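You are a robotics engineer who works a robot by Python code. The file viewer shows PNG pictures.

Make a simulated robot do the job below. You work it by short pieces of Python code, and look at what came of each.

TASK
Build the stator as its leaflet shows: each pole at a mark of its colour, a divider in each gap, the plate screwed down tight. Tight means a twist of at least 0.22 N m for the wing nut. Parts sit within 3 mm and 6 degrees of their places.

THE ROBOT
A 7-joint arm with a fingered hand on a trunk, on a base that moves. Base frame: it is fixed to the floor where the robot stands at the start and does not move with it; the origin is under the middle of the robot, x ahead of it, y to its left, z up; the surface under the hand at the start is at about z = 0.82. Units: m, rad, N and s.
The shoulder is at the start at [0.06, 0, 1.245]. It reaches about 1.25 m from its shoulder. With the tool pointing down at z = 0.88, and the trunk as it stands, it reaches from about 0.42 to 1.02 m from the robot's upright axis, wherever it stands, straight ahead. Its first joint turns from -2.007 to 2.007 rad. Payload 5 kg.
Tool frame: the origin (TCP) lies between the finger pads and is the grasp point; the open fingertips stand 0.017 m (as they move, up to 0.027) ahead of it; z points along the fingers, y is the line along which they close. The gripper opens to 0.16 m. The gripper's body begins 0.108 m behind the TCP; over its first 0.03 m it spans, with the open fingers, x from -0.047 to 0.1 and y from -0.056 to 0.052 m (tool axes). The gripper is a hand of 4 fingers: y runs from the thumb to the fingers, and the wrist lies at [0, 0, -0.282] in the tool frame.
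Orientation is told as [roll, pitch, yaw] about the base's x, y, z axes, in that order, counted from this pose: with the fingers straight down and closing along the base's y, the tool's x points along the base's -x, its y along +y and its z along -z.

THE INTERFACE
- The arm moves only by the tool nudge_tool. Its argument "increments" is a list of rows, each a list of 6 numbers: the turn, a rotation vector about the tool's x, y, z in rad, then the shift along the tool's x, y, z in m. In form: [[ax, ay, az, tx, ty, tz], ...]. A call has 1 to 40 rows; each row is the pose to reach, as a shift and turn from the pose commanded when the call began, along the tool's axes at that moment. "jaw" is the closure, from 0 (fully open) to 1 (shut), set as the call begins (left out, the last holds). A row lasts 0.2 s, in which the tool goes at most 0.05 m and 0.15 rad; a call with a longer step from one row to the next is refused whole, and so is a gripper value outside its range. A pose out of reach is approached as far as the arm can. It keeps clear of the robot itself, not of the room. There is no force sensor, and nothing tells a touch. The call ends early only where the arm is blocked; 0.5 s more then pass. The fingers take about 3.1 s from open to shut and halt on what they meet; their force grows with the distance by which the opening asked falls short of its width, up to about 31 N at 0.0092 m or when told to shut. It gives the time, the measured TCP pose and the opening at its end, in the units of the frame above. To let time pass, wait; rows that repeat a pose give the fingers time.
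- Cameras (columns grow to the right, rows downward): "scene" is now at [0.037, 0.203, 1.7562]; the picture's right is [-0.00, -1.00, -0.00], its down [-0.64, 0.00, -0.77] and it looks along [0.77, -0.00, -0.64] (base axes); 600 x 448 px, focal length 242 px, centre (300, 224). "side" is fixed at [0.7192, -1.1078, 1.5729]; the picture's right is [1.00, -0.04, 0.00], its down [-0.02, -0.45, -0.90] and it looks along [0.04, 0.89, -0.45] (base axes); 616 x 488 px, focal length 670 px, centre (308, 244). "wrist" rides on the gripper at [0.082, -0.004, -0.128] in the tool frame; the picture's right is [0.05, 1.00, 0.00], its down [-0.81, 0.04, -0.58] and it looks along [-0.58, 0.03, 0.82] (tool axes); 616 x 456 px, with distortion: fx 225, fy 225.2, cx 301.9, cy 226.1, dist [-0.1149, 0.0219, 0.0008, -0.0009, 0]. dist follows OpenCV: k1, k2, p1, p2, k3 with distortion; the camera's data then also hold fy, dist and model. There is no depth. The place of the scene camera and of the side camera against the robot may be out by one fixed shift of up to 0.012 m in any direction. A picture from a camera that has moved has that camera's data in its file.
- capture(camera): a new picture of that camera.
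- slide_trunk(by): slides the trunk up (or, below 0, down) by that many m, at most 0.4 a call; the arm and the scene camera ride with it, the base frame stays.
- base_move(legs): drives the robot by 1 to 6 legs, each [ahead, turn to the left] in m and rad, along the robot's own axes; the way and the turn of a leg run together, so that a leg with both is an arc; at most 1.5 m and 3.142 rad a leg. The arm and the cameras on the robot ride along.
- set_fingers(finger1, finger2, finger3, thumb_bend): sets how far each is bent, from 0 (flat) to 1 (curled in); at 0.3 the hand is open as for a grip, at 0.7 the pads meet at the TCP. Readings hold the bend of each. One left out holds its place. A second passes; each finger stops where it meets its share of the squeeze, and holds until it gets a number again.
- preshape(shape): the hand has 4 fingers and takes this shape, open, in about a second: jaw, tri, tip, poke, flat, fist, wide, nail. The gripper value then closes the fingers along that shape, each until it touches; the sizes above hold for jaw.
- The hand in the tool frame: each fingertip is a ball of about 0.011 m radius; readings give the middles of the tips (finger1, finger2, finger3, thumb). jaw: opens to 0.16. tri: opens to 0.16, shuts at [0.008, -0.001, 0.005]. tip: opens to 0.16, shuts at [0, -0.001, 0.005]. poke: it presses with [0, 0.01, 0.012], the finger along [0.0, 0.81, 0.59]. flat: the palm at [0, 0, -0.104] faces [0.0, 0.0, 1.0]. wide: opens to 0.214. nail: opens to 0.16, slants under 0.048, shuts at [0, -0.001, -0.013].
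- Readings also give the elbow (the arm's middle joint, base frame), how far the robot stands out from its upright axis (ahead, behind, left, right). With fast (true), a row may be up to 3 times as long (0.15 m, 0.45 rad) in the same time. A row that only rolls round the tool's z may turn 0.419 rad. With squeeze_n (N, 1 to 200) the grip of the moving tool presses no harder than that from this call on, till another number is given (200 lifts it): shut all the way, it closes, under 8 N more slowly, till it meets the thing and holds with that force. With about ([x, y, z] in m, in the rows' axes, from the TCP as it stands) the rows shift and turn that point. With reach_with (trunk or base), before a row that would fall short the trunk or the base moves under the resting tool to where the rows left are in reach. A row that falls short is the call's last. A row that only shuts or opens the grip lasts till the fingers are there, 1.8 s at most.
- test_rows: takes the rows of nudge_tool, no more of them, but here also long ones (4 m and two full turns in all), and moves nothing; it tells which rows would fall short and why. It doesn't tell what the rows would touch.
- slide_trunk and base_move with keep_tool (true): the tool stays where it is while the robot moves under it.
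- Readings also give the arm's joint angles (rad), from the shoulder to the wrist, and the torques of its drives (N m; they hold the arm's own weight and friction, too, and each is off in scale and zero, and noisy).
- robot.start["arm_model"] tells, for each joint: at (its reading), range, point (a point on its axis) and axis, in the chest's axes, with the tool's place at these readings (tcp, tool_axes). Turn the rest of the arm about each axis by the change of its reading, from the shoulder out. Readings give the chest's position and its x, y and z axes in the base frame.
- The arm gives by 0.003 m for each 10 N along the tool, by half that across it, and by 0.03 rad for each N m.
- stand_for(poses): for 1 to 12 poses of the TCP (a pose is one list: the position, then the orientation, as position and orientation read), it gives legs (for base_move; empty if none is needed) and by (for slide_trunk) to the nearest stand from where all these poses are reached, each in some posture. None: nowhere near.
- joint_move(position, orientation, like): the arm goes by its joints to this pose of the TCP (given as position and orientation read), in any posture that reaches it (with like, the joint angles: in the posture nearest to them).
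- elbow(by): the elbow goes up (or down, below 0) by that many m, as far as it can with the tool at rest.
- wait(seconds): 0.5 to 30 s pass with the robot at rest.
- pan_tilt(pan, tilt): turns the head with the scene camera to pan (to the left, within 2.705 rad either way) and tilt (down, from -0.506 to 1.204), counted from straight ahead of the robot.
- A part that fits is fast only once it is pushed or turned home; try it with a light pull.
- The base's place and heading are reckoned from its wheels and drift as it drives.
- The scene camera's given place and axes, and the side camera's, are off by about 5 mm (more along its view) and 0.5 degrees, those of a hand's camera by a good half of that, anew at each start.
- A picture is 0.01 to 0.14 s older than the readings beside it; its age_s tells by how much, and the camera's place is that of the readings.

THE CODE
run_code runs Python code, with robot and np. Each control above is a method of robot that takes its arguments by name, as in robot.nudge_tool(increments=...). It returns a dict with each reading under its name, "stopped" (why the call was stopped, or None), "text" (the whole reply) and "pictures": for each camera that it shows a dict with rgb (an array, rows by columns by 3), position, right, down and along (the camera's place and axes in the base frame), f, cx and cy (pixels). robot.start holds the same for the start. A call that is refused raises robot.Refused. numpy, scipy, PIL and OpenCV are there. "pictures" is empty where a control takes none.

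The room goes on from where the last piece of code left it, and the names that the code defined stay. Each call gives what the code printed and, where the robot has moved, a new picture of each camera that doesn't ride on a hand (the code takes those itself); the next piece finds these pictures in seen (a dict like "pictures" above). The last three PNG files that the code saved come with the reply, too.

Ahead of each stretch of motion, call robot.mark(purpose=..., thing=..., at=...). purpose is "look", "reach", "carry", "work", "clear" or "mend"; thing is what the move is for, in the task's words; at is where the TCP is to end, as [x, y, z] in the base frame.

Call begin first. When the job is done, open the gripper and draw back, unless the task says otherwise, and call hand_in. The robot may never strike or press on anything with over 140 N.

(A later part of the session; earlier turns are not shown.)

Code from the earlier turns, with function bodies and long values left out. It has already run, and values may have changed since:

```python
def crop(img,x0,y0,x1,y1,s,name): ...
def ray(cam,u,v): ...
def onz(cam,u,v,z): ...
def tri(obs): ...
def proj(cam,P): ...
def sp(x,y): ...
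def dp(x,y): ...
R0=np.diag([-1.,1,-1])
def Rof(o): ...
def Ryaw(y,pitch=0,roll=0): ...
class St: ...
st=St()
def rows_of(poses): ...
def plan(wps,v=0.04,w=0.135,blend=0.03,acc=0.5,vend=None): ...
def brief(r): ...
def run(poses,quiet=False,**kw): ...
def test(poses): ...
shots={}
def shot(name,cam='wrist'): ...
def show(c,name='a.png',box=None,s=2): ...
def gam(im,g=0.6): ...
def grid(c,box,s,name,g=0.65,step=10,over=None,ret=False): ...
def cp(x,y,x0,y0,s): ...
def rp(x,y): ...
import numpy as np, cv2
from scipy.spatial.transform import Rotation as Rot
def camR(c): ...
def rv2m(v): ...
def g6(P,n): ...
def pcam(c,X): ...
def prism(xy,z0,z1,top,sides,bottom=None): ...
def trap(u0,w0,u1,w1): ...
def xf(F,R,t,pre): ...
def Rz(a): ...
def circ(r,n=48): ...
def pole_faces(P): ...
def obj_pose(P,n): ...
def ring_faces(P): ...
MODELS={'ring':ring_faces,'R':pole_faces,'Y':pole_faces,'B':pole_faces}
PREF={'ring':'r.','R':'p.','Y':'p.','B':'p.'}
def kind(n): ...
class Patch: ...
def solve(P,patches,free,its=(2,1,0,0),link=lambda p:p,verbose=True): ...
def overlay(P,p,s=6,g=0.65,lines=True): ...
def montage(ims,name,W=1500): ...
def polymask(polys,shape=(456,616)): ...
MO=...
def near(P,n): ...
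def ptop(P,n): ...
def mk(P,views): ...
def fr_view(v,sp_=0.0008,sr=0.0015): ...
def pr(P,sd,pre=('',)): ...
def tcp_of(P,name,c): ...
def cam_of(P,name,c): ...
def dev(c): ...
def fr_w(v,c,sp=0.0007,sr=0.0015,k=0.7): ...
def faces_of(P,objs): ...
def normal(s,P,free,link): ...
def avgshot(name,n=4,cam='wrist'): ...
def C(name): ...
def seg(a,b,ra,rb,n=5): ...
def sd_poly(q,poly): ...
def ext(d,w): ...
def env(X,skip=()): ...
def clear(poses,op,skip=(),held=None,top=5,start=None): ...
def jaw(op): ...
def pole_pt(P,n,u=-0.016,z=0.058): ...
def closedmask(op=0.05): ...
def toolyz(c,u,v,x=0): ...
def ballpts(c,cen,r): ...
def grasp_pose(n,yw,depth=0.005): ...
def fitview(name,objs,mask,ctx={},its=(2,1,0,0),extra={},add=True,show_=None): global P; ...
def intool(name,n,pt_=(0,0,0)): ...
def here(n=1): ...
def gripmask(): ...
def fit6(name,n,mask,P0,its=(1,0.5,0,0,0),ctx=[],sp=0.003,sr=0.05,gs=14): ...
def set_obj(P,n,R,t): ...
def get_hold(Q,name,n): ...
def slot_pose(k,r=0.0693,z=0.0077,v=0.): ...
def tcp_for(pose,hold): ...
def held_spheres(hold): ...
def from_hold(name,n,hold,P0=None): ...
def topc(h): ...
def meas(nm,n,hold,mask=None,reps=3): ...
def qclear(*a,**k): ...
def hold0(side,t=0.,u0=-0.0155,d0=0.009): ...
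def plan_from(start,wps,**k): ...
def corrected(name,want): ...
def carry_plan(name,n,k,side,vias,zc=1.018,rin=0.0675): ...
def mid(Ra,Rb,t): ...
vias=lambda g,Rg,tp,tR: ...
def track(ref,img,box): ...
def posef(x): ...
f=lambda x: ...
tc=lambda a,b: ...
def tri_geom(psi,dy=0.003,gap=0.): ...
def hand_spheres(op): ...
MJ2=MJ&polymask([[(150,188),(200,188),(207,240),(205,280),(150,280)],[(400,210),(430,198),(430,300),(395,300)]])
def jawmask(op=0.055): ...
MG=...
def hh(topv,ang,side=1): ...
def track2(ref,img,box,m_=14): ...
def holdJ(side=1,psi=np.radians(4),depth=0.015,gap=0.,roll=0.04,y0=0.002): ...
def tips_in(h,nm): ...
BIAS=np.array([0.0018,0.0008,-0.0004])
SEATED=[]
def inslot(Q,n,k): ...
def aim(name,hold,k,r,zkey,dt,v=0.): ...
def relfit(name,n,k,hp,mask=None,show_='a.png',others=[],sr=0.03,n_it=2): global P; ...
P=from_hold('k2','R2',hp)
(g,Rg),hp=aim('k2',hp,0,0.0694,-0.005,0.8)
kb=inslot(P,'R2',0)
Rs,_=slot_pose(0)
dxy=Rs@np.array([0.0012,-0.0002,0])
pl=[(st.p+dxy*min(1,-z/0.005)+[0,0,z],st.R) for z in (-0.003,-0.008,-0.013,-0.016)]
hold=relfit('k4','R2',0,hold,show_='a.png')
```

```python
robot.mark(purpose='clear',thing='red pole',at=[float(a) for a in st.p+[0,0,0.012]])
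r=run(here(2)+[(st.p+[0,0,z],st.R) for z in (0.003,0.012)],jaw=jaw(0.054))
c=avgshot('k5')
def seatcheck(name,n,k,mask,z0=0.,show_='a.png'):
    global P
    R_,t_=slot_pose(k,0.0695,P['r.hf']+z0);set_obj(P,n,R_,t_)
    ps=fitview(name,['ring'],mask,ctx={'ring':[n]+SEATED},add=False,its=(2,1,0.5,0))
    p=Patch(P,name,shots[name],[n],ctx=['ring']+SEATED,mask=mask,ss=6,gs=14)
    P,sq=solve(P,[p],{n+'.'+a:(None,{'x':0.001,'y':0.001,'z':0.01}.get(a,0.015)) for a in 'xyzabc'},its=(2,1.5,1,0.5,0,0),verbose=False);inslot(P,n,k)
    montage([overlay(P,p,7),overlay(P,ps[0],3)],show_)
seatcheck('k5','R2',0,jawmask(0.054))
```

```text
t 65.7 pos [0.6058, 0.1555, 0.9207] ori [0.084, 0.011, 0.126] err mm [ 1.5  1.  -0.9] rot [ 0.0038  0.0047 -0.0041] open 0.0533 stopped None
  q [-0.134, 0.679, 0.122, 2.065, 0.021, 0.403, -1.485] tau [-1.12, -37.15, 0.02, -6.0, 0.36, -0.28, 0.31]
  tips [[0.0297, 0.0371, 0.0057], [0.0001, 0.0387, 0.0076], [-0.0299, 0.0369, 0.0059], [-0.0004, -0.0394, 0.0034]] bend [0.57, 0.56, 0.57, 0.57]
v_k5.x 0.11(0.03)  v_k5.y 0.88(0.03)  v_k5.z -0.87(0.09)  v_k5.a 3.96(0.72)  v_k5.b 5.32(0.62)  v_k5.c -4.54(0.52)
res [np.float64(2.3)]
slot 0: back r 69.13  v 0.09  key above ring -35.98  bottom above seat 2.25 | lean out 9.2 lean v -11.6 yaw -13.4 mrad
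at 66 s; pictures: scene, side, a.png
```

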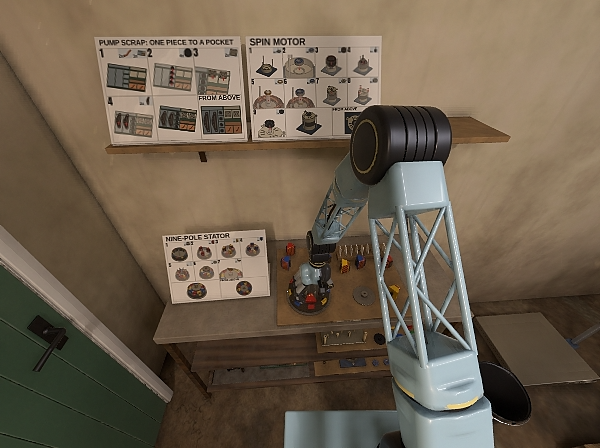

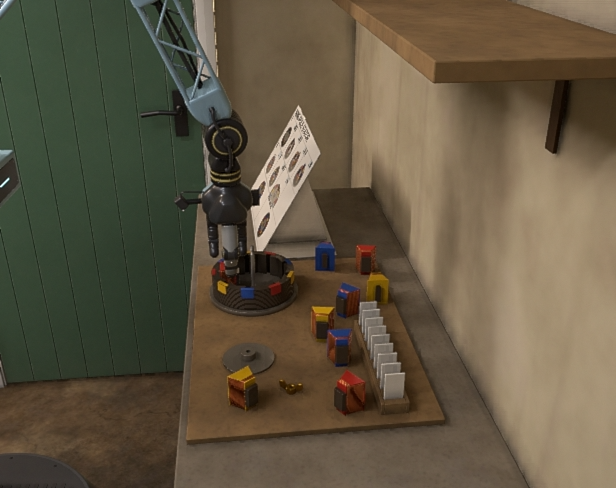

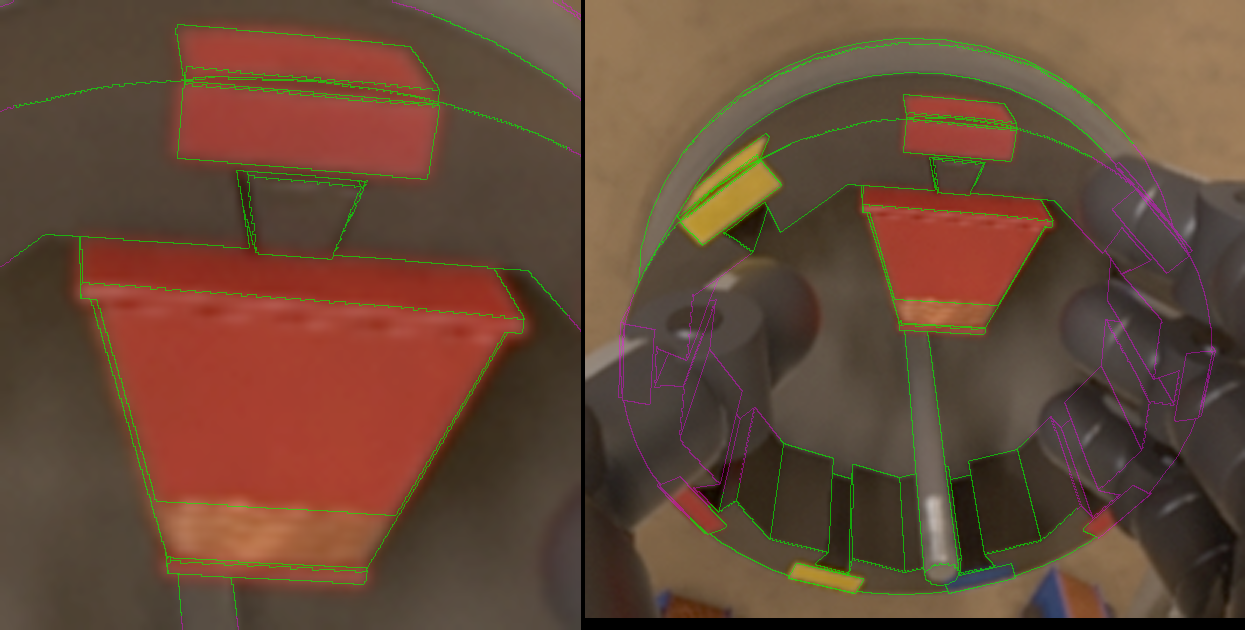

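```python
SEAT=0.0099;SEATED.append('R2');set_obj(P,'R2',*slot_pose(0,0.0693,SEAT))
HG=hh(np.array([3.9,3.8,-4.6])/1e3,np.array([5,70,60])/1e3)      # pole in the tool frame at the grasp
HC=hh(np.array([3.7,4.4,-3.0])/1e3,np.array([8,80,58])/1e3)      # and after the carry
def yaw_of(R): return Rot.from_matrix(R@R0).as_euler('xyz')[2]
st.yaw=yaw_of(st.R)
def unwrap(y,ref): return ref+(y-ref+np.pi)%(2*np.pi)-np.pi
def Rbetween(Ra,Rb,ya,yb,t):
    ea=Rot.from_matrix(Ra@R0).as_euler('xyz');eb=Rot.from_matrix(Rb@R0).as_euler('xyz');e=ea*(1-t)+eb*t;e[2]=ya+(yb-ya)*t;return Rof(e)
def transit(start,goal,yb,zc,up=0.03,down=0.03,via=None,vd=0.016,ya=None,**k):
    """rise, cross at height zc while turning to yaw yb (unwrapped), come down"""
    p0,Ra=start;p1,Rb=goal;ya=unwrap(yaw_of(Ra),st.yaw) if ya is None else ya;yb=unwrap(yaw_of(Rb),yb)
    pts=[p0+[0,0,up],np.r_[p0[:2]+(p1-p0)[:2]*0.06,zc]]+[np.r_[q,zc] for q in (via or [])]+[np.r_[p1[:2]-(p1-p0)[:2]*0.06,zc],p1+[0,0,down]]
    s=np.r_[0,np.cumsum(np.linalg.norm(np.diff(pts,axis=0),axis=1))];n=max(len(pts),int(abs(yb-ya)/1.0)+2)
    ss=np.unique(np.r_[s,np.linspace(0,s[-1],n)]);pts=np.array(pts)
    w=[(np.array([np.interp(a,s,pts[:,j]) for j in range(3)]),Rbetween(Ra,Rb,ya,yb,a/s[-1])) for a in ss]
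    kw=dict(v=0.04,w=0.14,blend=0.04,acc=0.35);kw.update(k)
    return plan_from(start,w+[(p1,Rb,vd)],**kw),yb
def grasp_target(n):
    g,Rg=tcp_for(obj_pose(P,n),HG);return g-BIAS,Rg
BIAS=np.array([0.0011,0.0005,-0.0006])
goal=grasp_target('R1');pl,yb=transit((st.p,st.R),goal,np.radians(-93),0.985,down=0.035)
print(np.degrees(yb),goal[0]);m=clear(pl,0.054,top=8);t=test(pl)
```

```text
-92.98197920747987 [0.8997 0.2403 0.8838]
clear: f1-R1 1.8@16, f2-R1 6.5@16, th-B1 6.7@17, f1-R2 11.3@0, th-ring 12.5@0, f2-R2 12.8@0, th-R1 16.3@16, f3-R1 16.6@17 | rows 18
18 every row is in reach
fingertips at the last pose, as now bent (base frame): [[0.94, 0.269, 0.88], [0.939, 0.239, 0.879], [0.937, 0.209, 0.88], [0.862, 0.243, 0.877]]
at 66 s; pictures: scene, side
```

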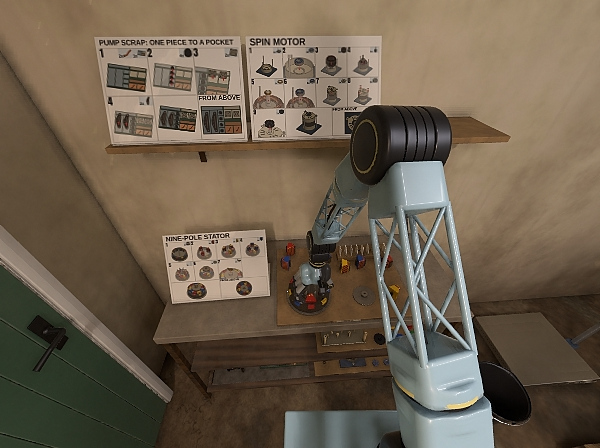

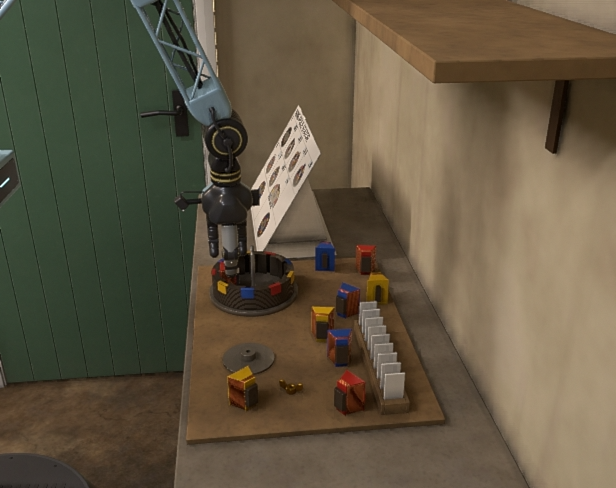

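```python
def grasp_target(n):
    g,Rg=tcp_for(obj_pose(P,n),HG);return g-BIAS+Rg@np.array([0.001,0.003,0]),Rg
def reach(n,ydeg,thing,zc=0.985,op=0.054,pre=[],dry=False,**k):
    goal=grasp_target(n);pl,yb=transit(pre[-1] if pre else (st.p,st.R),goal,np.radians(ydeg),zc,down=0.035,**k);pl=pre+pl
    m=clear(pl,op,top=8);print('yaw',np.degrees(yb))
    if dry or m<0.002: return False
    robot.mark(purpose='reach',thing=thing,at=[float(a) for a in goal[0]])
    r=run(pl,jaw=jaw(op));st.yaw=yb;avgshot('g'+n);return True
def lookgrasp(n,others,op=0.054):
    ex={n+'.'+k:(None,0.003 if k!='c' else 0.05) for k in 'xyc'}
    ps=fitview('g'+n,[n]+others,jawmask(op),extra=ex,add=False,its=(1.5,1,0.5,0,0),ctx={'ring':SEATED})
    h=get_hold(P,'g'+n,n);print(np.round(np.r_[topc(h),h[0][0,2],h[0][1,2],h[0][0,1]]*1e3,2))
    montage([overlay(P,ps[0],5),shots['g'+n]['rgb']],'a.png')
if reach('R1',-93,'red pole'): lookgrasp('R1',['B1','Y1','B2'])
```

```text
clear: f1-R1 4.8@16, th-B1 8.7@17, f2-R1 8.8@16, f1-R2 11.3@0, th-ring 12.5@0, f2-R2 12.8@0, th-R1 13.1@16, f1-ring 17.3@0 | rows 18
yaw -92.98197920747987
t 69.7 pos [0.9035, 0.2416, 0.8845] ori [0.068, 0.003, -1.623] err mm [0.7 0.5 0.5] rot [-0.0019  0.002  -0.0002] open 0.0535 stopped None
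  q [-0.469, 1.168, -0.37, 1.103, 0.417, 0.874, 0.115] tau [-1.92, -54.07, -6.81, -10.4, 0.42, -0.7, 0.28]
  tips [[0.0297, 0.0371, 0.0057], [0.0001, 0.0387, 0.0076], [-0.0299, 0.0369, 0.0059], [-0.0004, -0.0394, 0.0034]] bend [0.57, 0.56, 0.57, 0.57]
v_gR1.x 0.60(0.09)  v_gR1.y 1.40(0.06)  v_gR1.z 0.09(0.12)  v_gR1.a -0.68(0.76)  v_gR1.b 1.75(1.13)  v_gR1.c 0.08(0.65)  R1.x 907.37(0.13)  R1.y 263.77(0.10)  R1.c 1454.07(2.99)
res [np.float64(2.4), np.float64(3.7), np.float64(2.9), np.float64(2.7)]
[ 2.8   1.95 -3.83  4.22 68.12 64.71]
at 70 s; pictures: scene, side, a.png
```

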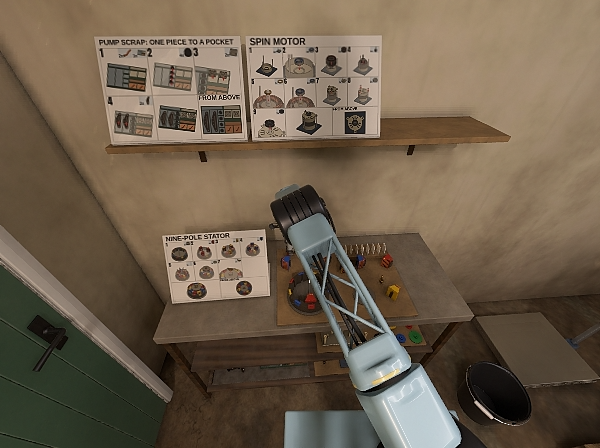

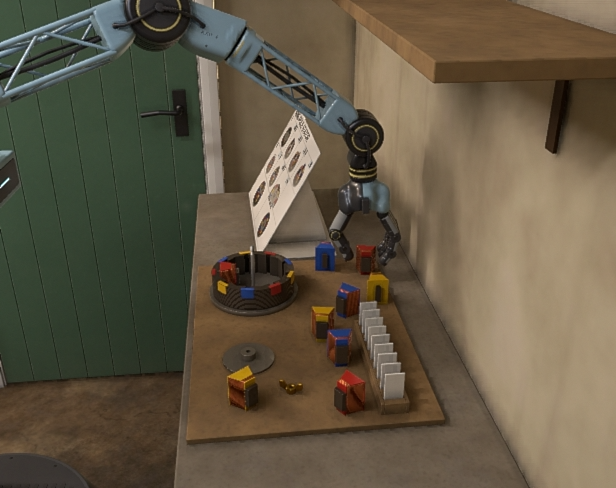

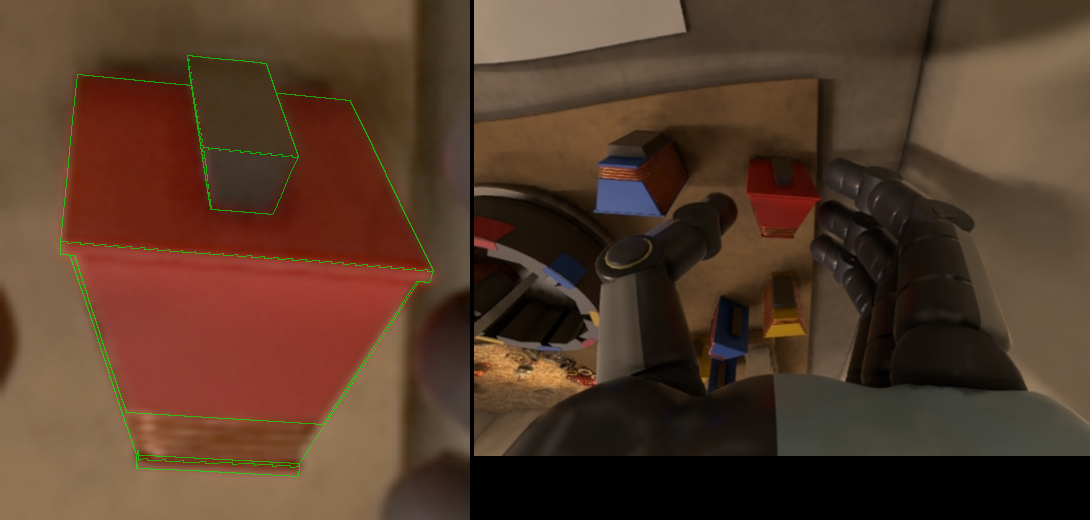

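```python
def carry(n,k,ydeg,thing,zc=0.975,rin=0.0673,dry=False,hold_rows=10,**kw):
    g,Rg=corrected('g'+n,tcp_for(obj_pose(P,n),HG));first=[(g,Rg)]*hold_rows
    tp,tR=tcp_for(slot_pose(k,rin,P['r.h']-P['p.kz0']+0.0045),HC);tp=tp-BIAS
    pl,yb=transit((g,Rg),(tp,tR),np.radians(ydeg),zc,up=0.05,down=0.025,vd=0.012,acc=0.3,v=0.038,**kw)
    hs=held_spheres(HC);hs[:,3]=0.004
    i0=next(i for i,p in enumerate(pl) if p[0][2]>g[2]+0.02)
    m=clear(pl[:-2],0.022,skip=[n,'board'],held=hs,top=8,start=pl[0]);clear(pl[-2:],0.015,skip=[n,'board'],top=3,start=pl[-3]);print('yaw',np.degrees(yb),'rows',len(pl))
    if dry or m<0.002: return False
    robot.mark(purpose='carry',thing=thing,at=[float(tp[0]),float(tp[1]),0.91])
    r=run(first+pl,jaw=jaw(0.018));st.yaw=yb;avgshot('e'+n);return True
if carry('R1',6,-112,'red pole',via=[(0.85,0.205),(0.74,0.205)]): hold=relfit('eR1','R1',6,HC)
```

```text
clear: f3-stud 10.3@11, held-ring 11.2@11, th-B1 19.6@0, held-stud 25.6@11, f2-stud 34.3@11, th-stud 34.7@11, held-B1 37.2@5, cam-leaflet 40.7@6 | rows 12
clear: f3-stud 6.6@0, f1-ring 28.0@1, th-ring 30.7@1 | rows 2
yaw -112.68851551792154 rows 14
t 75.7 pos [0.6685, 0.2033, 0.9342] ori [0.082, 0.013, -1.965] err mm [ 2.  -0.8 -1.5] rot [ 0.0038 -0.0039  0.0018] open 0.0223 stopped None
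  q [-0.691, 0.763, -0.443, 1.92, 0.546, 0.503, 0.283] tau [-2.03, -41.95, -8.87, -7.88, 0.27, -0.76, 0.29]
  tips [[0.0298, 0.0195, 0.0045], [0.0002, 0.0265, 0.0075], [-0.0298, 0.0151, 0.0043], [-0.0003, -0.0223, 0.0037]] bend [0.66, 0.62, 0.69, 0.65]
v_eR1.x 0.41(0.04)  v_eR1.y 0.48(0.05)  v_eR1.z -1.15(0.10)  v_eR1.a 6.98(0.64)  v_eR1.b -0.03(0.75)  v_eR1.c -0.27(0.60)
eR1 75.7 hold [ 4.48  4.19 -4.14  4.52 66.19 75.2 ] res 3.3 3.2
[array([  7.8, -13.9,  45. ]), array([-21.2, -23.3,  42.4]), array([-52. , -14. ,  44.7]), array([-25.4,  25.5,  42.9])]
slot 6: back r 68.14  v 0.11  key above ring 5.34  bottom above seat 43.56 | lean out -10.5 lean v 10.3 yaw -17.8 mrad
at 76 s; pictures: scene, side, a.png
```

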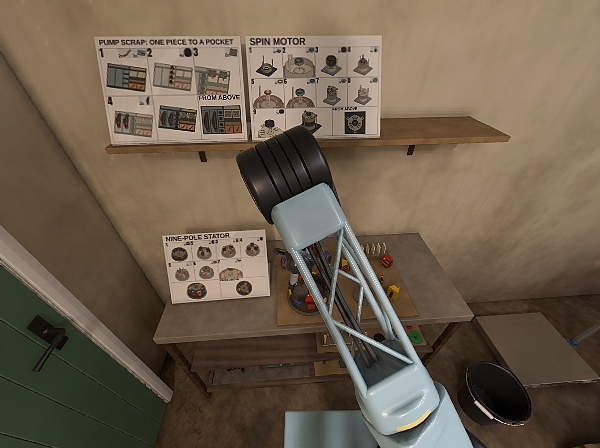

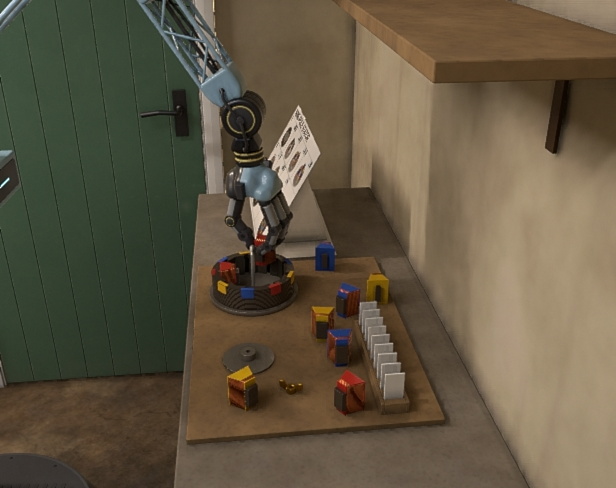

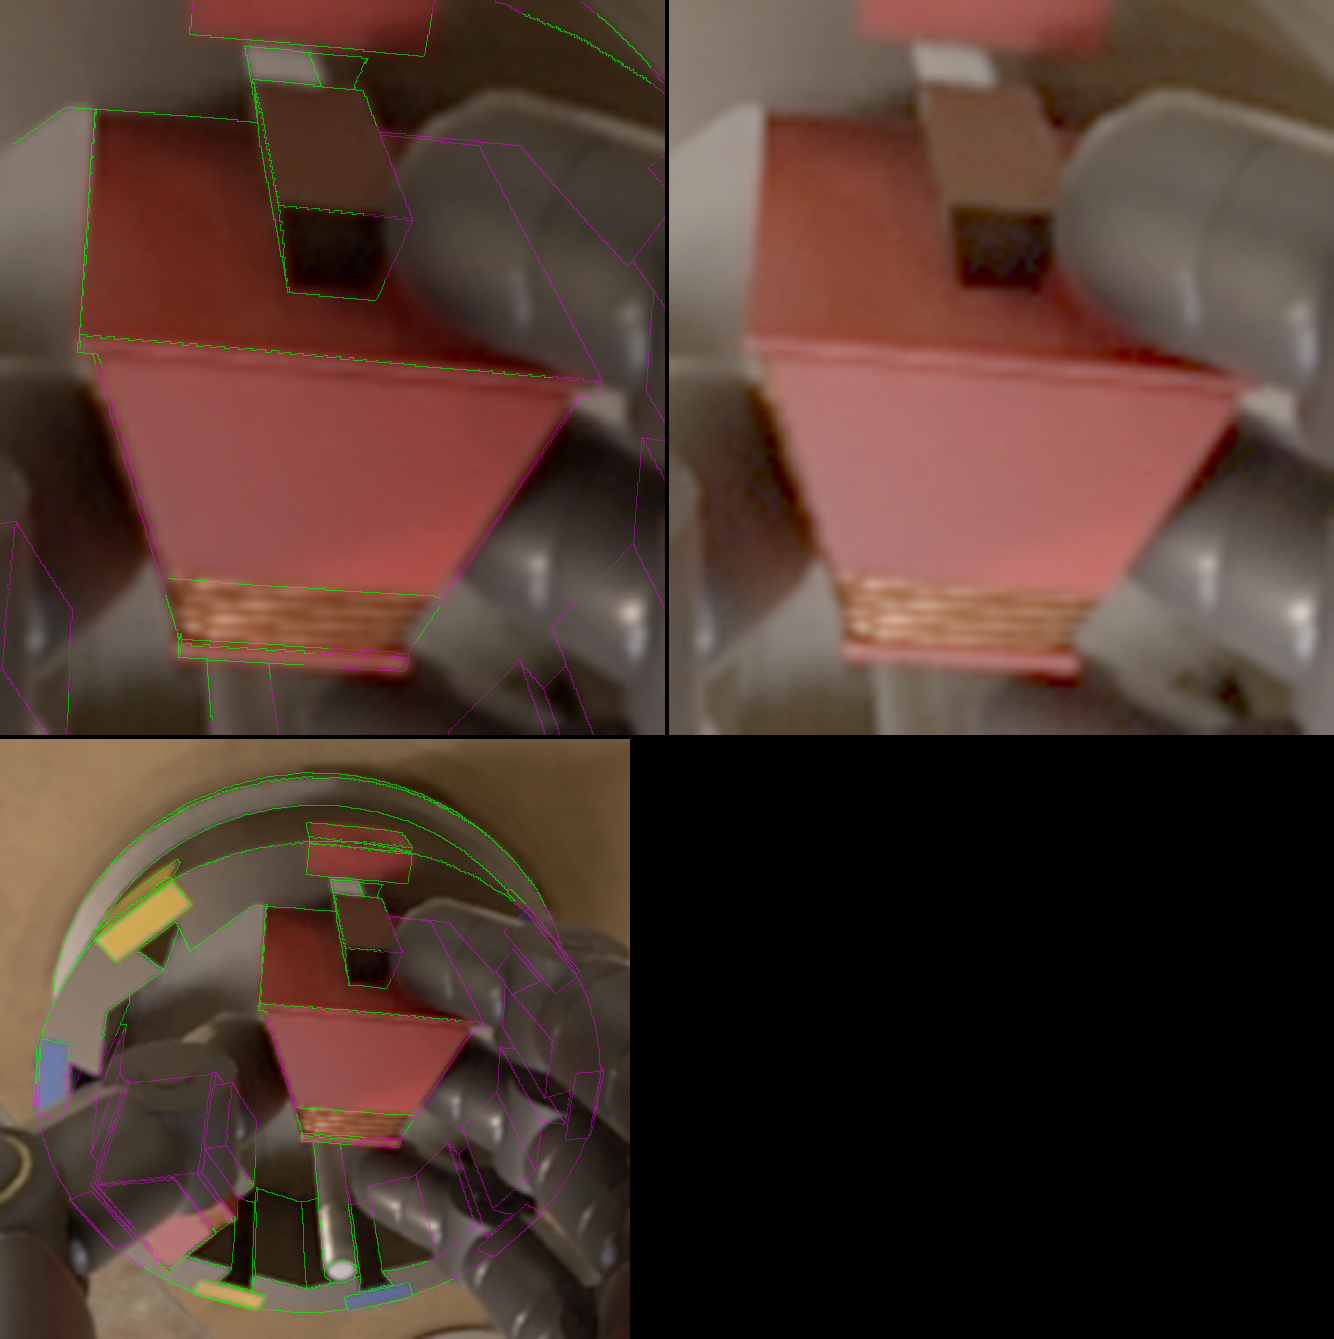

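```python
def debias(h,name):
    f1=np.array([0.0301,0.019,0.0052]);u=(h[0].T@(f1-h[1]))[0];d=np.array([-0.47,0.05,0.88]);s=(u-0.0085)/(h[0][:,0]@d)
    return h[0],h[1]+d*s*0.8
def entry_plan(name,n,k,hold,r=0.0695,zs=(0.1,0.35,0.68,1),deep=0.0045,tilt=False):
    global P
    h=debias(hold,name);P=from_hold(name,n,h);kb=inslot(P,n,k);Rs,ts=slot_pose(k,0,0);R,t=obj_pose(P,n);M=Rs.T@R
    dyaw=-M[1,0];rv=np.array([M[1,2],-M[0,2],dyaw])*[tilt,tilt,abs(dyaw)>0.008];dR=rv2m(Rs@rv)
    key=R@np.array([0.004,0,P['p.kz0']])+t;p,_=tcp_of(P,name,shots[name])
    d=Rs@np.array([r+0.004-kb[0],-kb[1],0])+(dR@(p-key)-(p-key));dz=kb[2]-P['r.h']+deep;print('shift',np.round(d*1e3,2),'turn',np.round(rv*1e3,1),'down',round(dz*1e3,1))
    return [(st.p+d-[0,0,dz*z],dR@st.R) for z in zs],h
def enter(n,k,hold,**kw):
    pl,h=entry_plan('e'+n,n,k,hold,**kw);run(pl);avgshot('f'+n);return relfit('f'+n,n,k,(h[0],h[1]+[0,0,0.0005]))
hold=enter('R1',6,hold)
```

```text
slot 6: back r 67.77  v -0.01  key above ring 4.63  bottom above seat 42.86 | lean out -10.5 lean v 10.3 yaw -17.8 mrad
shift [1.16 1.27 0.  ] turn [ 0.   0.  17.8] down 9.1
t 77.5 pos [0.6686, 0.2063, 0.9255] ori [0.082, 0.01, -1.949] err mm [ 0.9  0.9 -1. ] rot [ 0.0011 -0.0028  0.    ] open 0.022 stopped None
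  q [-0.686, 0.777, -0.433, 1.915, 0.546, 0.492, 0.272] tau [-2.39, -40.86, -6.12, -6.54, 0.59, -0.24, 0.21]
  tips [[0.0302, 0.0195, 0.0053], [0.0002, 0.0265, 0.0075], [-0.0307, 0.016, 0.0039], [-0.0003, -0.0223, 0.0037]] bend [0.66, 0.62, 0.68, 0.65]
v_fR1.x 0.05(0.05)  v_fR1.y 1.63(0.05)  v_fR1.z 0.47(0.10)  v_fR1.a 5.25(0.63)  v_fR1.b -0.02(0.79)  v_fR1.c -3.28(0.62)
fR1 77.5 hold [ 4.55  4.24 -3.95 24.66 58.07 80.71] res 3.5 3.2
[array([  8.3, -13.6,  44.8]), array([-20.9, -23.1,  42.3]), array([-52.7, -15. ,  44.5]), array([-25.4,  25.6,  43.2])]
slot 6: back r 69.93  v 0.23  key above ring -2.83  bottom above seat 35.40 | lean out 10.3 lean v 20.6 yaw -9.0 mrad
at 78 s; pictures: scene, side, a.png
```

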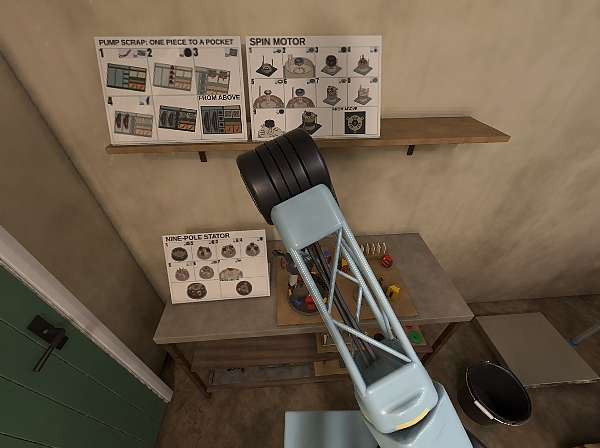

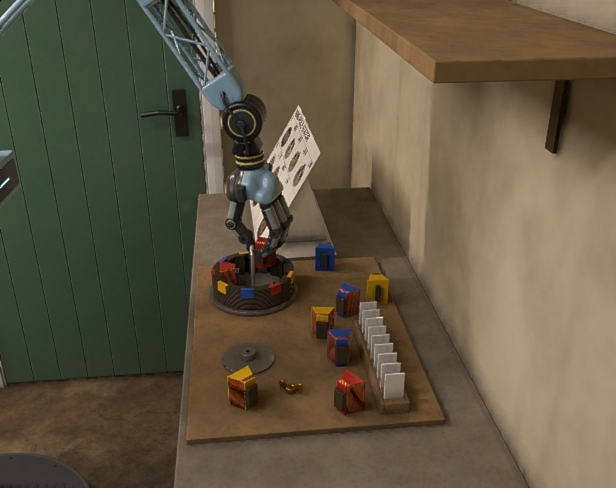

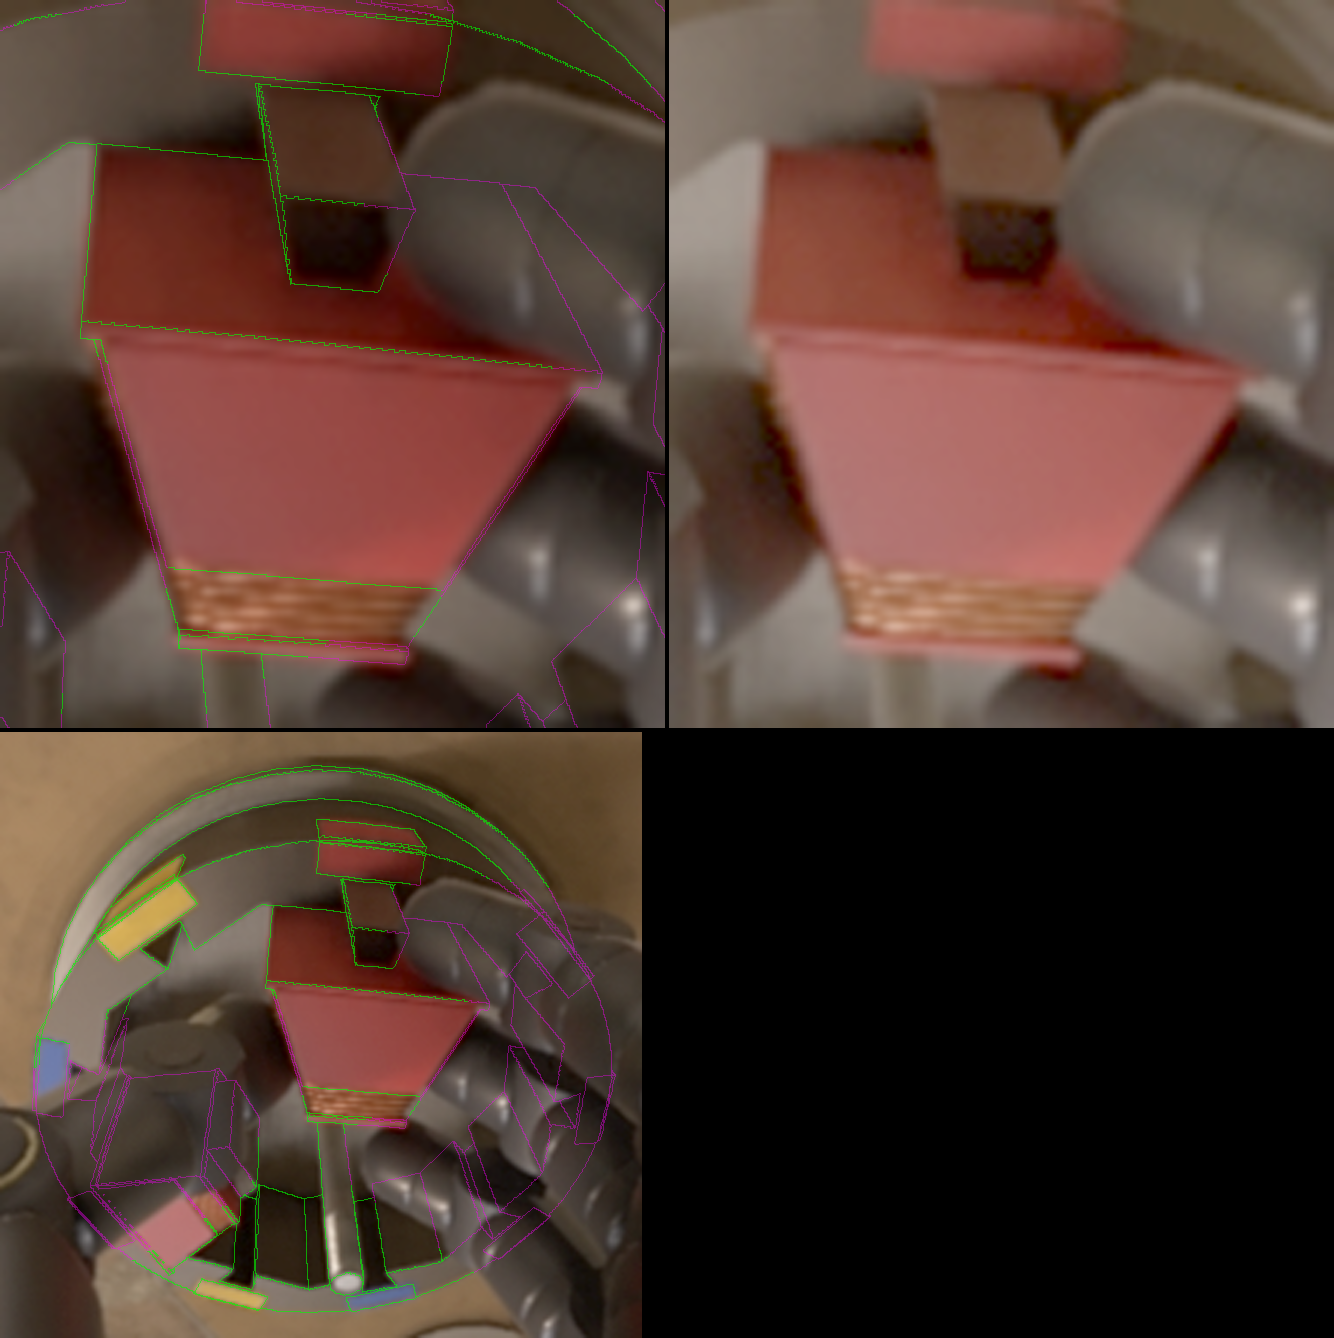

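```python
def lower_plan(n,k,hold,margin=0.002,name=None):
    global P
    name=name or 'f'+n;h=debias(hold,name);P=from_hold(name,n,h);Rs,ts=slot_pose(k,0,0);R,t=obj_pose(P,n)
    top=Rs.T@(R@np.array([0,0,0.035])+t-ts);d=Rs@np.array([0.0694-top[0],-top[1],0]);p,Rt=tcp_of(P,name,shots[name])
    S=hand_spheres(0.022);S['f1'][:,1]-=0.003;S['f3'][:,1]-=0.008;S['f2'][:,1]+=0.005;S['th'][:,1]+=0.001;S=np.vstack(list(S.values()))
    for dz in np.arange(0,0.03,0.0005):
        X=S[:,:3]@Rt.T+p+d-[0,0,dz];D=env(X,[n,'stud']);w=min(D,key=lambda a:(D[a]-S[:,3]).min())
        if (D[w]-S[:,3]).min()<margin: break
    print('shift',np.round(d*1e3,2),'down',dz,'limited by',w,'left to slide',round((t[2]-P['zb']-SEAT-dz)*1e3,1))
    m=max(2,int(np.ceil(dz/0.005)));ts_=np.arange(1,m+1)/m;zs=0.5*ts_+0.5*(0.5-0.5*np.cos(np.pi*ts_))
    return [(st.p+d*min(1,z*1.5)-[0,0,dz*z],st.R) for z in zs]
def release(n,k,thing,op=0.054):
    robot.mark(purpose='clear',thing=thing,at=[float(a) for a in st.p+[0,0,0.012]])
    run(here(2)+[(st.p+[0,0,z],st.R) for z in (0.003,0.012)],jaw=jaw(op));avgshot('s'+n)
    seatcheck('s'+n,n,k,jawmask(op),z0=0.0022)
def seated(n,k): SEATED.append(n);set_obj(P,n,*slot_pose(k,0.0693,SEAT))
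run(lower_plan('R1',6,hold));release('R1',6,'red pole')
```

```text
shift [ 0.38 -0.78  0.  ] down 0.0175 limited by ring left to slide 15.2
t 78.7 pos [0.6693, 0.2052, 0.9091] ori [0.08, 0.009, -1.95] err mm [1.2 0.6 0.1] rot [ 0.0009 -0.0005 -0.001 ] open 0.0219 stopped None
  q [-0.667, 0.803, -0.41, 1.908, 0.559, 0.469, 0.262] tau [-1.47, -41.85, -8.31, -7.29, 0.33, -0.67, 0.27]
  tips [[0.0302, 0.0195, 0.0053], [0.0002, 0.0265, 0.0075], [-0.0307, 0.016, 0.0039], [-0.0003, -0.0223, 0.0037]] bend [0.66, 0.62, 0.68, 0.65]
t 81.2 pos [0.6693, 0.2048, 0.9208] ori [0.081, 0.009, -1.949] err mm [ 1.2  0.2 -0.2] rot [ 0.0005 -0.0015  0.    ] open 0.054 stopped None
  q [-0.674, 0.784, -0.421, 1.913, 0.548, 0.483, 0.267] tau [-1.67, -38.66, -7.29, -6.49, 0.18, -0.7, 0.3]
  tips [[0.0302, 0.0382, 0.0065], [0.0007, 0.0379, 0.0056], [-0.0298, 0.0371, 0.0063], [0.001, -0.0385, 0.0038]] bend [0.57, 0.56, 0.57, 0.57]
v_sR1.x 0.02(0.04)  v_sR1.y 0.55(0.04)  v_sR1.z 0.47(0.08)  v_sR1.a 7.17(0.55)  v_sR1.b -0.56(0.70)  v_sR1.c -3.83(0.55)
res [np.float64(3.2)]
slot 6: back r 69.33  v -0.06  key above ring -35.61  bottom above seat 2.62 | lean out -7.0 lean v -1.2 yaw -26.8 mrad
at 81 s; pictures: scene, side, a.png
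```

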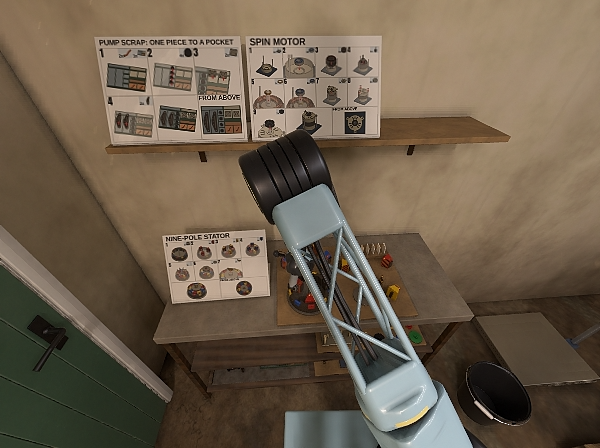

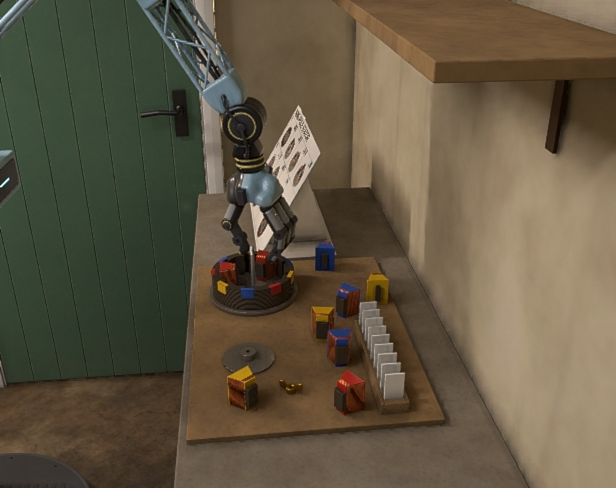

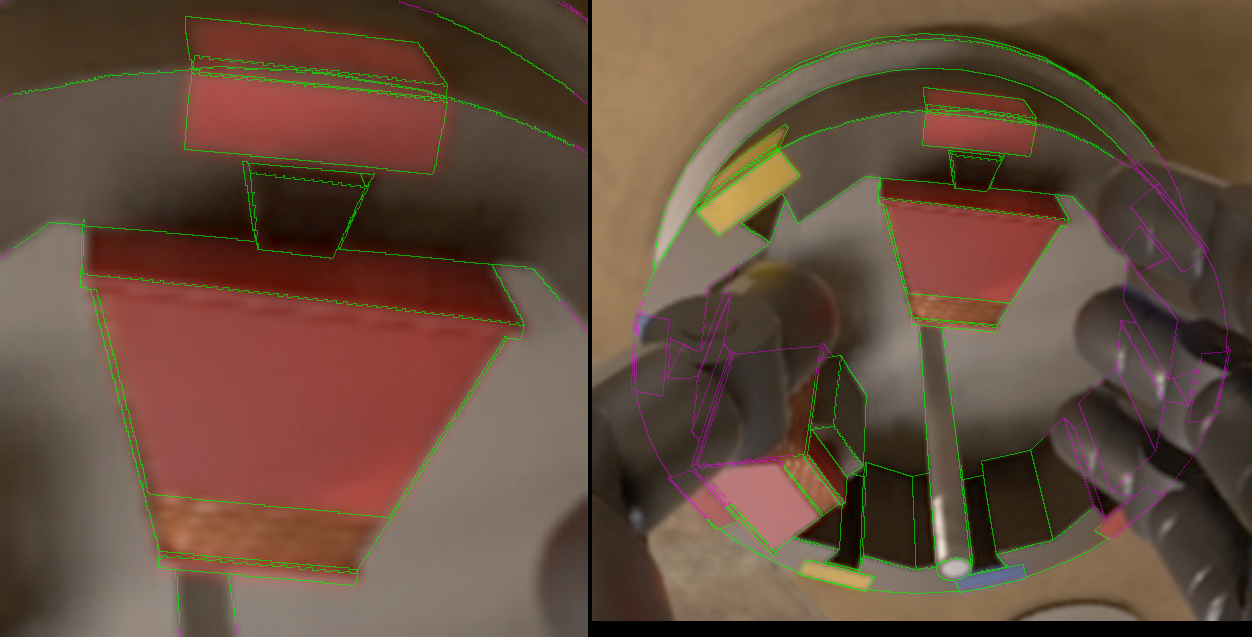

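```python
seated('R1',6)
c1=C('p1');cj=C('j0');cs=C('side0')
print('D1 near top',tri([(c1,391,276),(cj,200.5/2,432/2),(cs,*dp(717,288)[1:])]),'far top',tri([(c1,385.5,292),(cj,220/2,485/2),(cs,*dp(787,285)[1:])]))
print('D9 near top',tri([(c1,225,279.5),(cs,*dp(819,574)[1:])]),'far top',tri([(c1,230.3,294),(cs,*dp(899,571)[1:])]))
print('D1 near low',tri([(c1,379.5,253),(cj,263/2,377/2)]),'D9 near low',tri([(c1,233,253),(cs,*dp(815,678)[1:])]))
grid(shots['j0'],(0,155,170,255),8,'a.png',g=0.7);grid(shots['j5'],(0,170,150,300),8,'b.png',g=0.7);grid(shots['side2'],(345,295,420,420),8,'c.png',g=0.8)
```

```text
D1 near top (array([ 0.8613, -0.0001,  0.905 ]), [0.0006, 0.0009, 0.0003]) far top (array([0.8948, 0.0019, 0.9042]), [0.0004, 0.0006, 0.0003])
D9 near top (array([ 0.8778, -0.2244,  0.9057]), [0.0003, 0.0003]) far top (array([ 0.9108, -0.2222,  0.9044]), [0.0002, 0.0002])
D1 near low (array([ 0.8631, -0.0015,  0.8541]), [0.0013, 0.0013]) D9 near low (array([ 0.878 , -0.226 ,  0.8533]), [0.0003, 0.0003])
at 81 s; pictures: a.png, b.png, c.png
```

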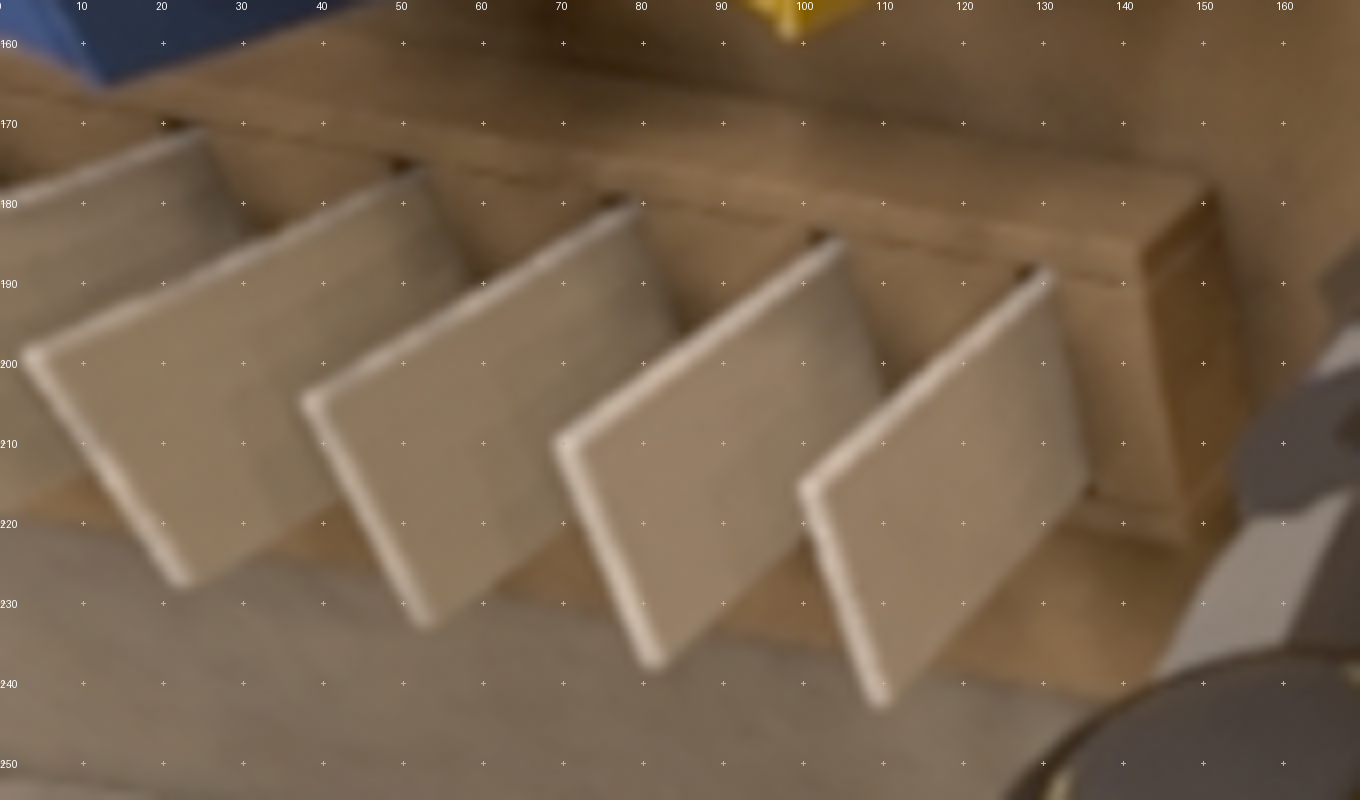

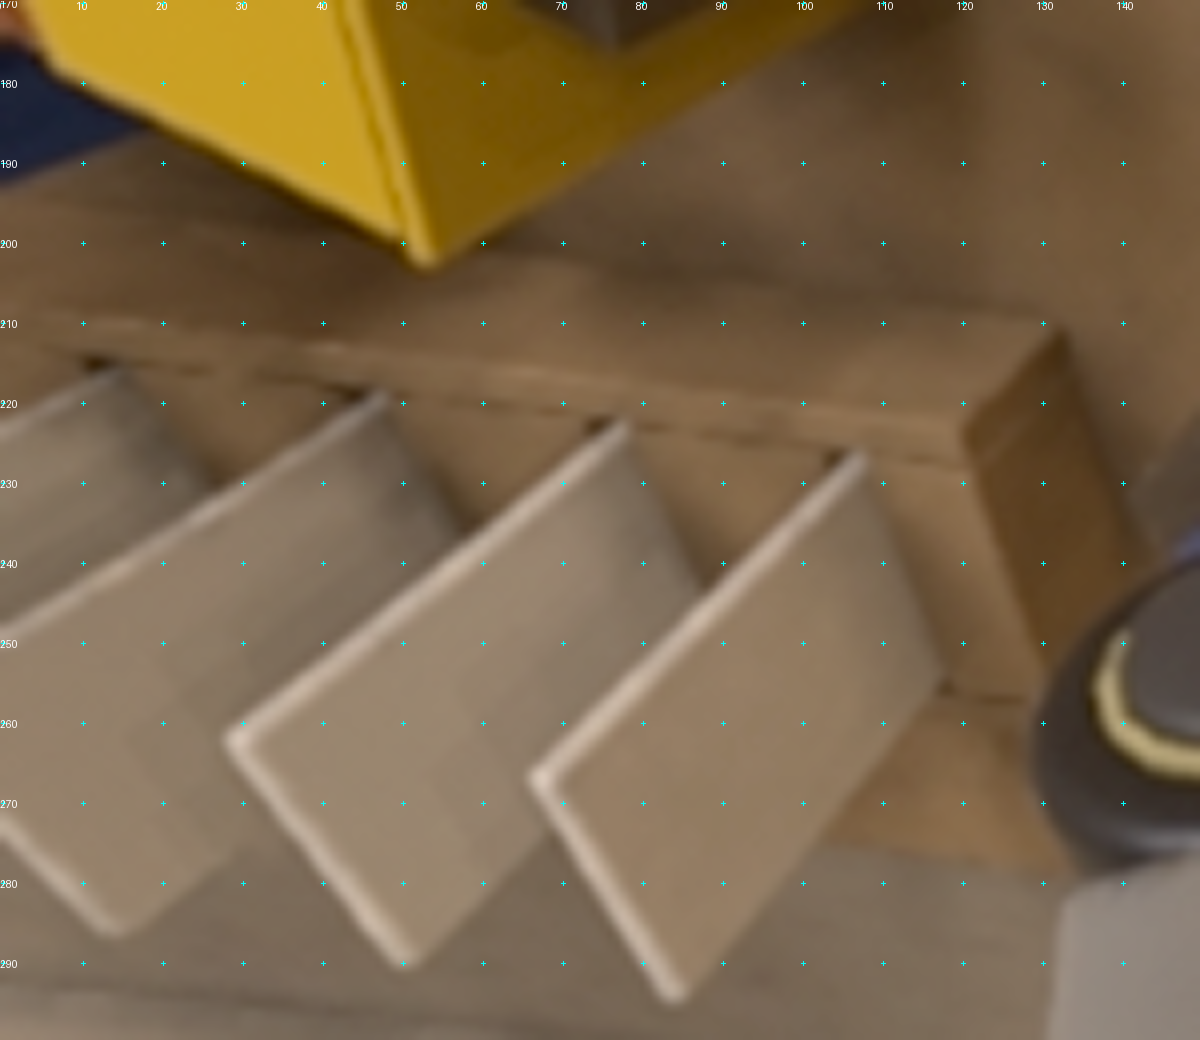

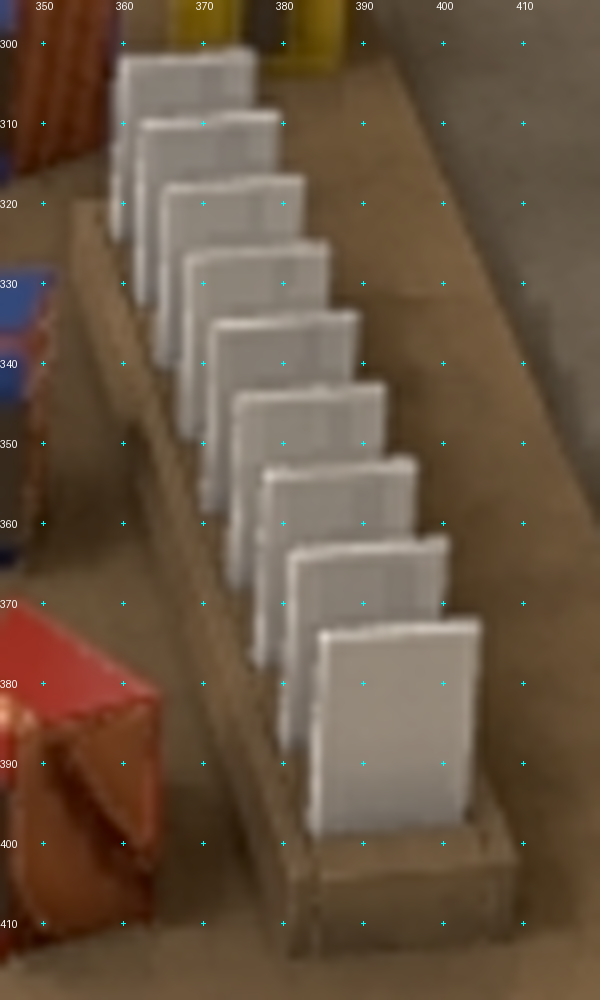

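```python
def div_faces(P):
    w,t,H=P['d.w']/2,P['d.t']/2,P['d.H'];return prism([(-w,-t),(w,-t),(w,t),(-w,t)],0,H,'top',['fa','e1','fb','e2'])
def rack_faces(P):
    w,l=P['k.w']/2,P['k.l']/2;return prism([(-w,-l),(w,-l),(w,l),(-w,l)],0,P['k.h'],'top',['fa','e1','fb','e2'])
MODELS.update({'D':div_faces,'rack':rack_faces});PREF.update({'D':'d.','rack':'k.'})
P.update({'d.w':0.0335,'d.t':0.002,'d.H':0.0692,'k.w':0.044,'k.l':0.256,'k.h':0.018,'rack.x':0.8862,'rack.y':-0.1115,'rack.c':0.072})
DIVS=['D%d'%i for i in range(1,10)]
for i,n in enumerate(DIVS): P.update({n+'.x':0.878+(0.8943-0.878)*i/8,n+'.y':0.0009+(-0.2233-0.0009)*i/8,n+'.c':0.072})
vs=[('p1',MO),('j0',MJ2),('j5',jawmask(0.044)),('side0',None)]
pt=[]
for v,m in vs:
    for n in DIVS:
        q=proj(C(v),[P[n+'.x'],P[n+'.y'],0.9])[0]
        if 15<q[0]<600: pt.append(Patch(P,v,shots[v],[n],ctx=[d for d in DIVS if d!=n]+['rack','B3','Y2'],mask=m,ss=5,gs=12))
fr={'d.w':(None,0.002),'d.t':(None,0.001),'d.H':(None,0.002)}
for n in DIVS: fr.update({n+'.x':(None,0.002),n+'.y':(None,0.002),n+'.c':(None,0.02),n+'.a':(0,0.02),n+'.b':(0,0.01)})
P,sd=solve(P,pt,fr,its=(1,0.5,0,0));pr(P,sd)
montage([overlay(P,p,4) for p in pt if p.name!='side0'],'a.png')
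```

```text
ex 1 res 3.86 maxstep D2.c 0.02614
ex 0.5 res 4.87 maxstep D5.c 0.00844
ex 0 res 4.89 maxstep D4.c 0.01137
ex 0 res 4.75 maxstep D5.c 0.00804
d.w 32.41(0.05)  d.t 2.04(0.05)  d.H 68.31(0.03)  D1.x 878.31(0.16)  D1.y -1.23(0.14)  D1.c 63.02(2.81)  D1.a -19.82(2.18)  D1.b 4.19(2.31)  D2.x 880.46(0.20)  D2.y -29.33(0.19)  D2.c 60.35(3.50)  D2.a -23.17(2.68)  D2.b 1.52(2.71)  D3.x 882.71(0.23)  D3.y -57.10(0.28)  D3.c 71.36(6.30)  D3.a -24.51(4.14)  D3.b -2.01(3.91)  D4.x 884.88(0.27)  D4.y -85.55(0.31)  D4.c 66.70(6.09)  D4.a -33.46(4.34)  D4.b -3.56(4.10)  D5.x 887.14(0.42)  D5.y -112.90(0.32)  D5.c 75.48(7.31)  D5.a -24.31(5.58)  D5.b -7.16(7.49)  D6.x 888.65(0.32)  D6.y -140.92(0.36)  D6.c 79.60(7.06)  D6.a -19.81(5.78)  D6.b -1.10(6.12)  D7.x 890.86(0.28)  D7.y -168.86(0.38)  D7.c 77.07(5.95)  D7.a -19.61(6.33)  D7.b -2.24(4.96)  D8.x 892.61(0.28)  D8.y -196.42(0.40)  D8.c 88.52(7.63)  D8.a -13.78(6.47)  D8.b 0.95(5.19)  D9.x 894.35(0.22)  D9.y -224.37(0.36)  D9.c 78.96(6.92)  D9.a -12.97(5.77)  D9.b 2.13(4.55)
at 81 s; pictures: a.png
```

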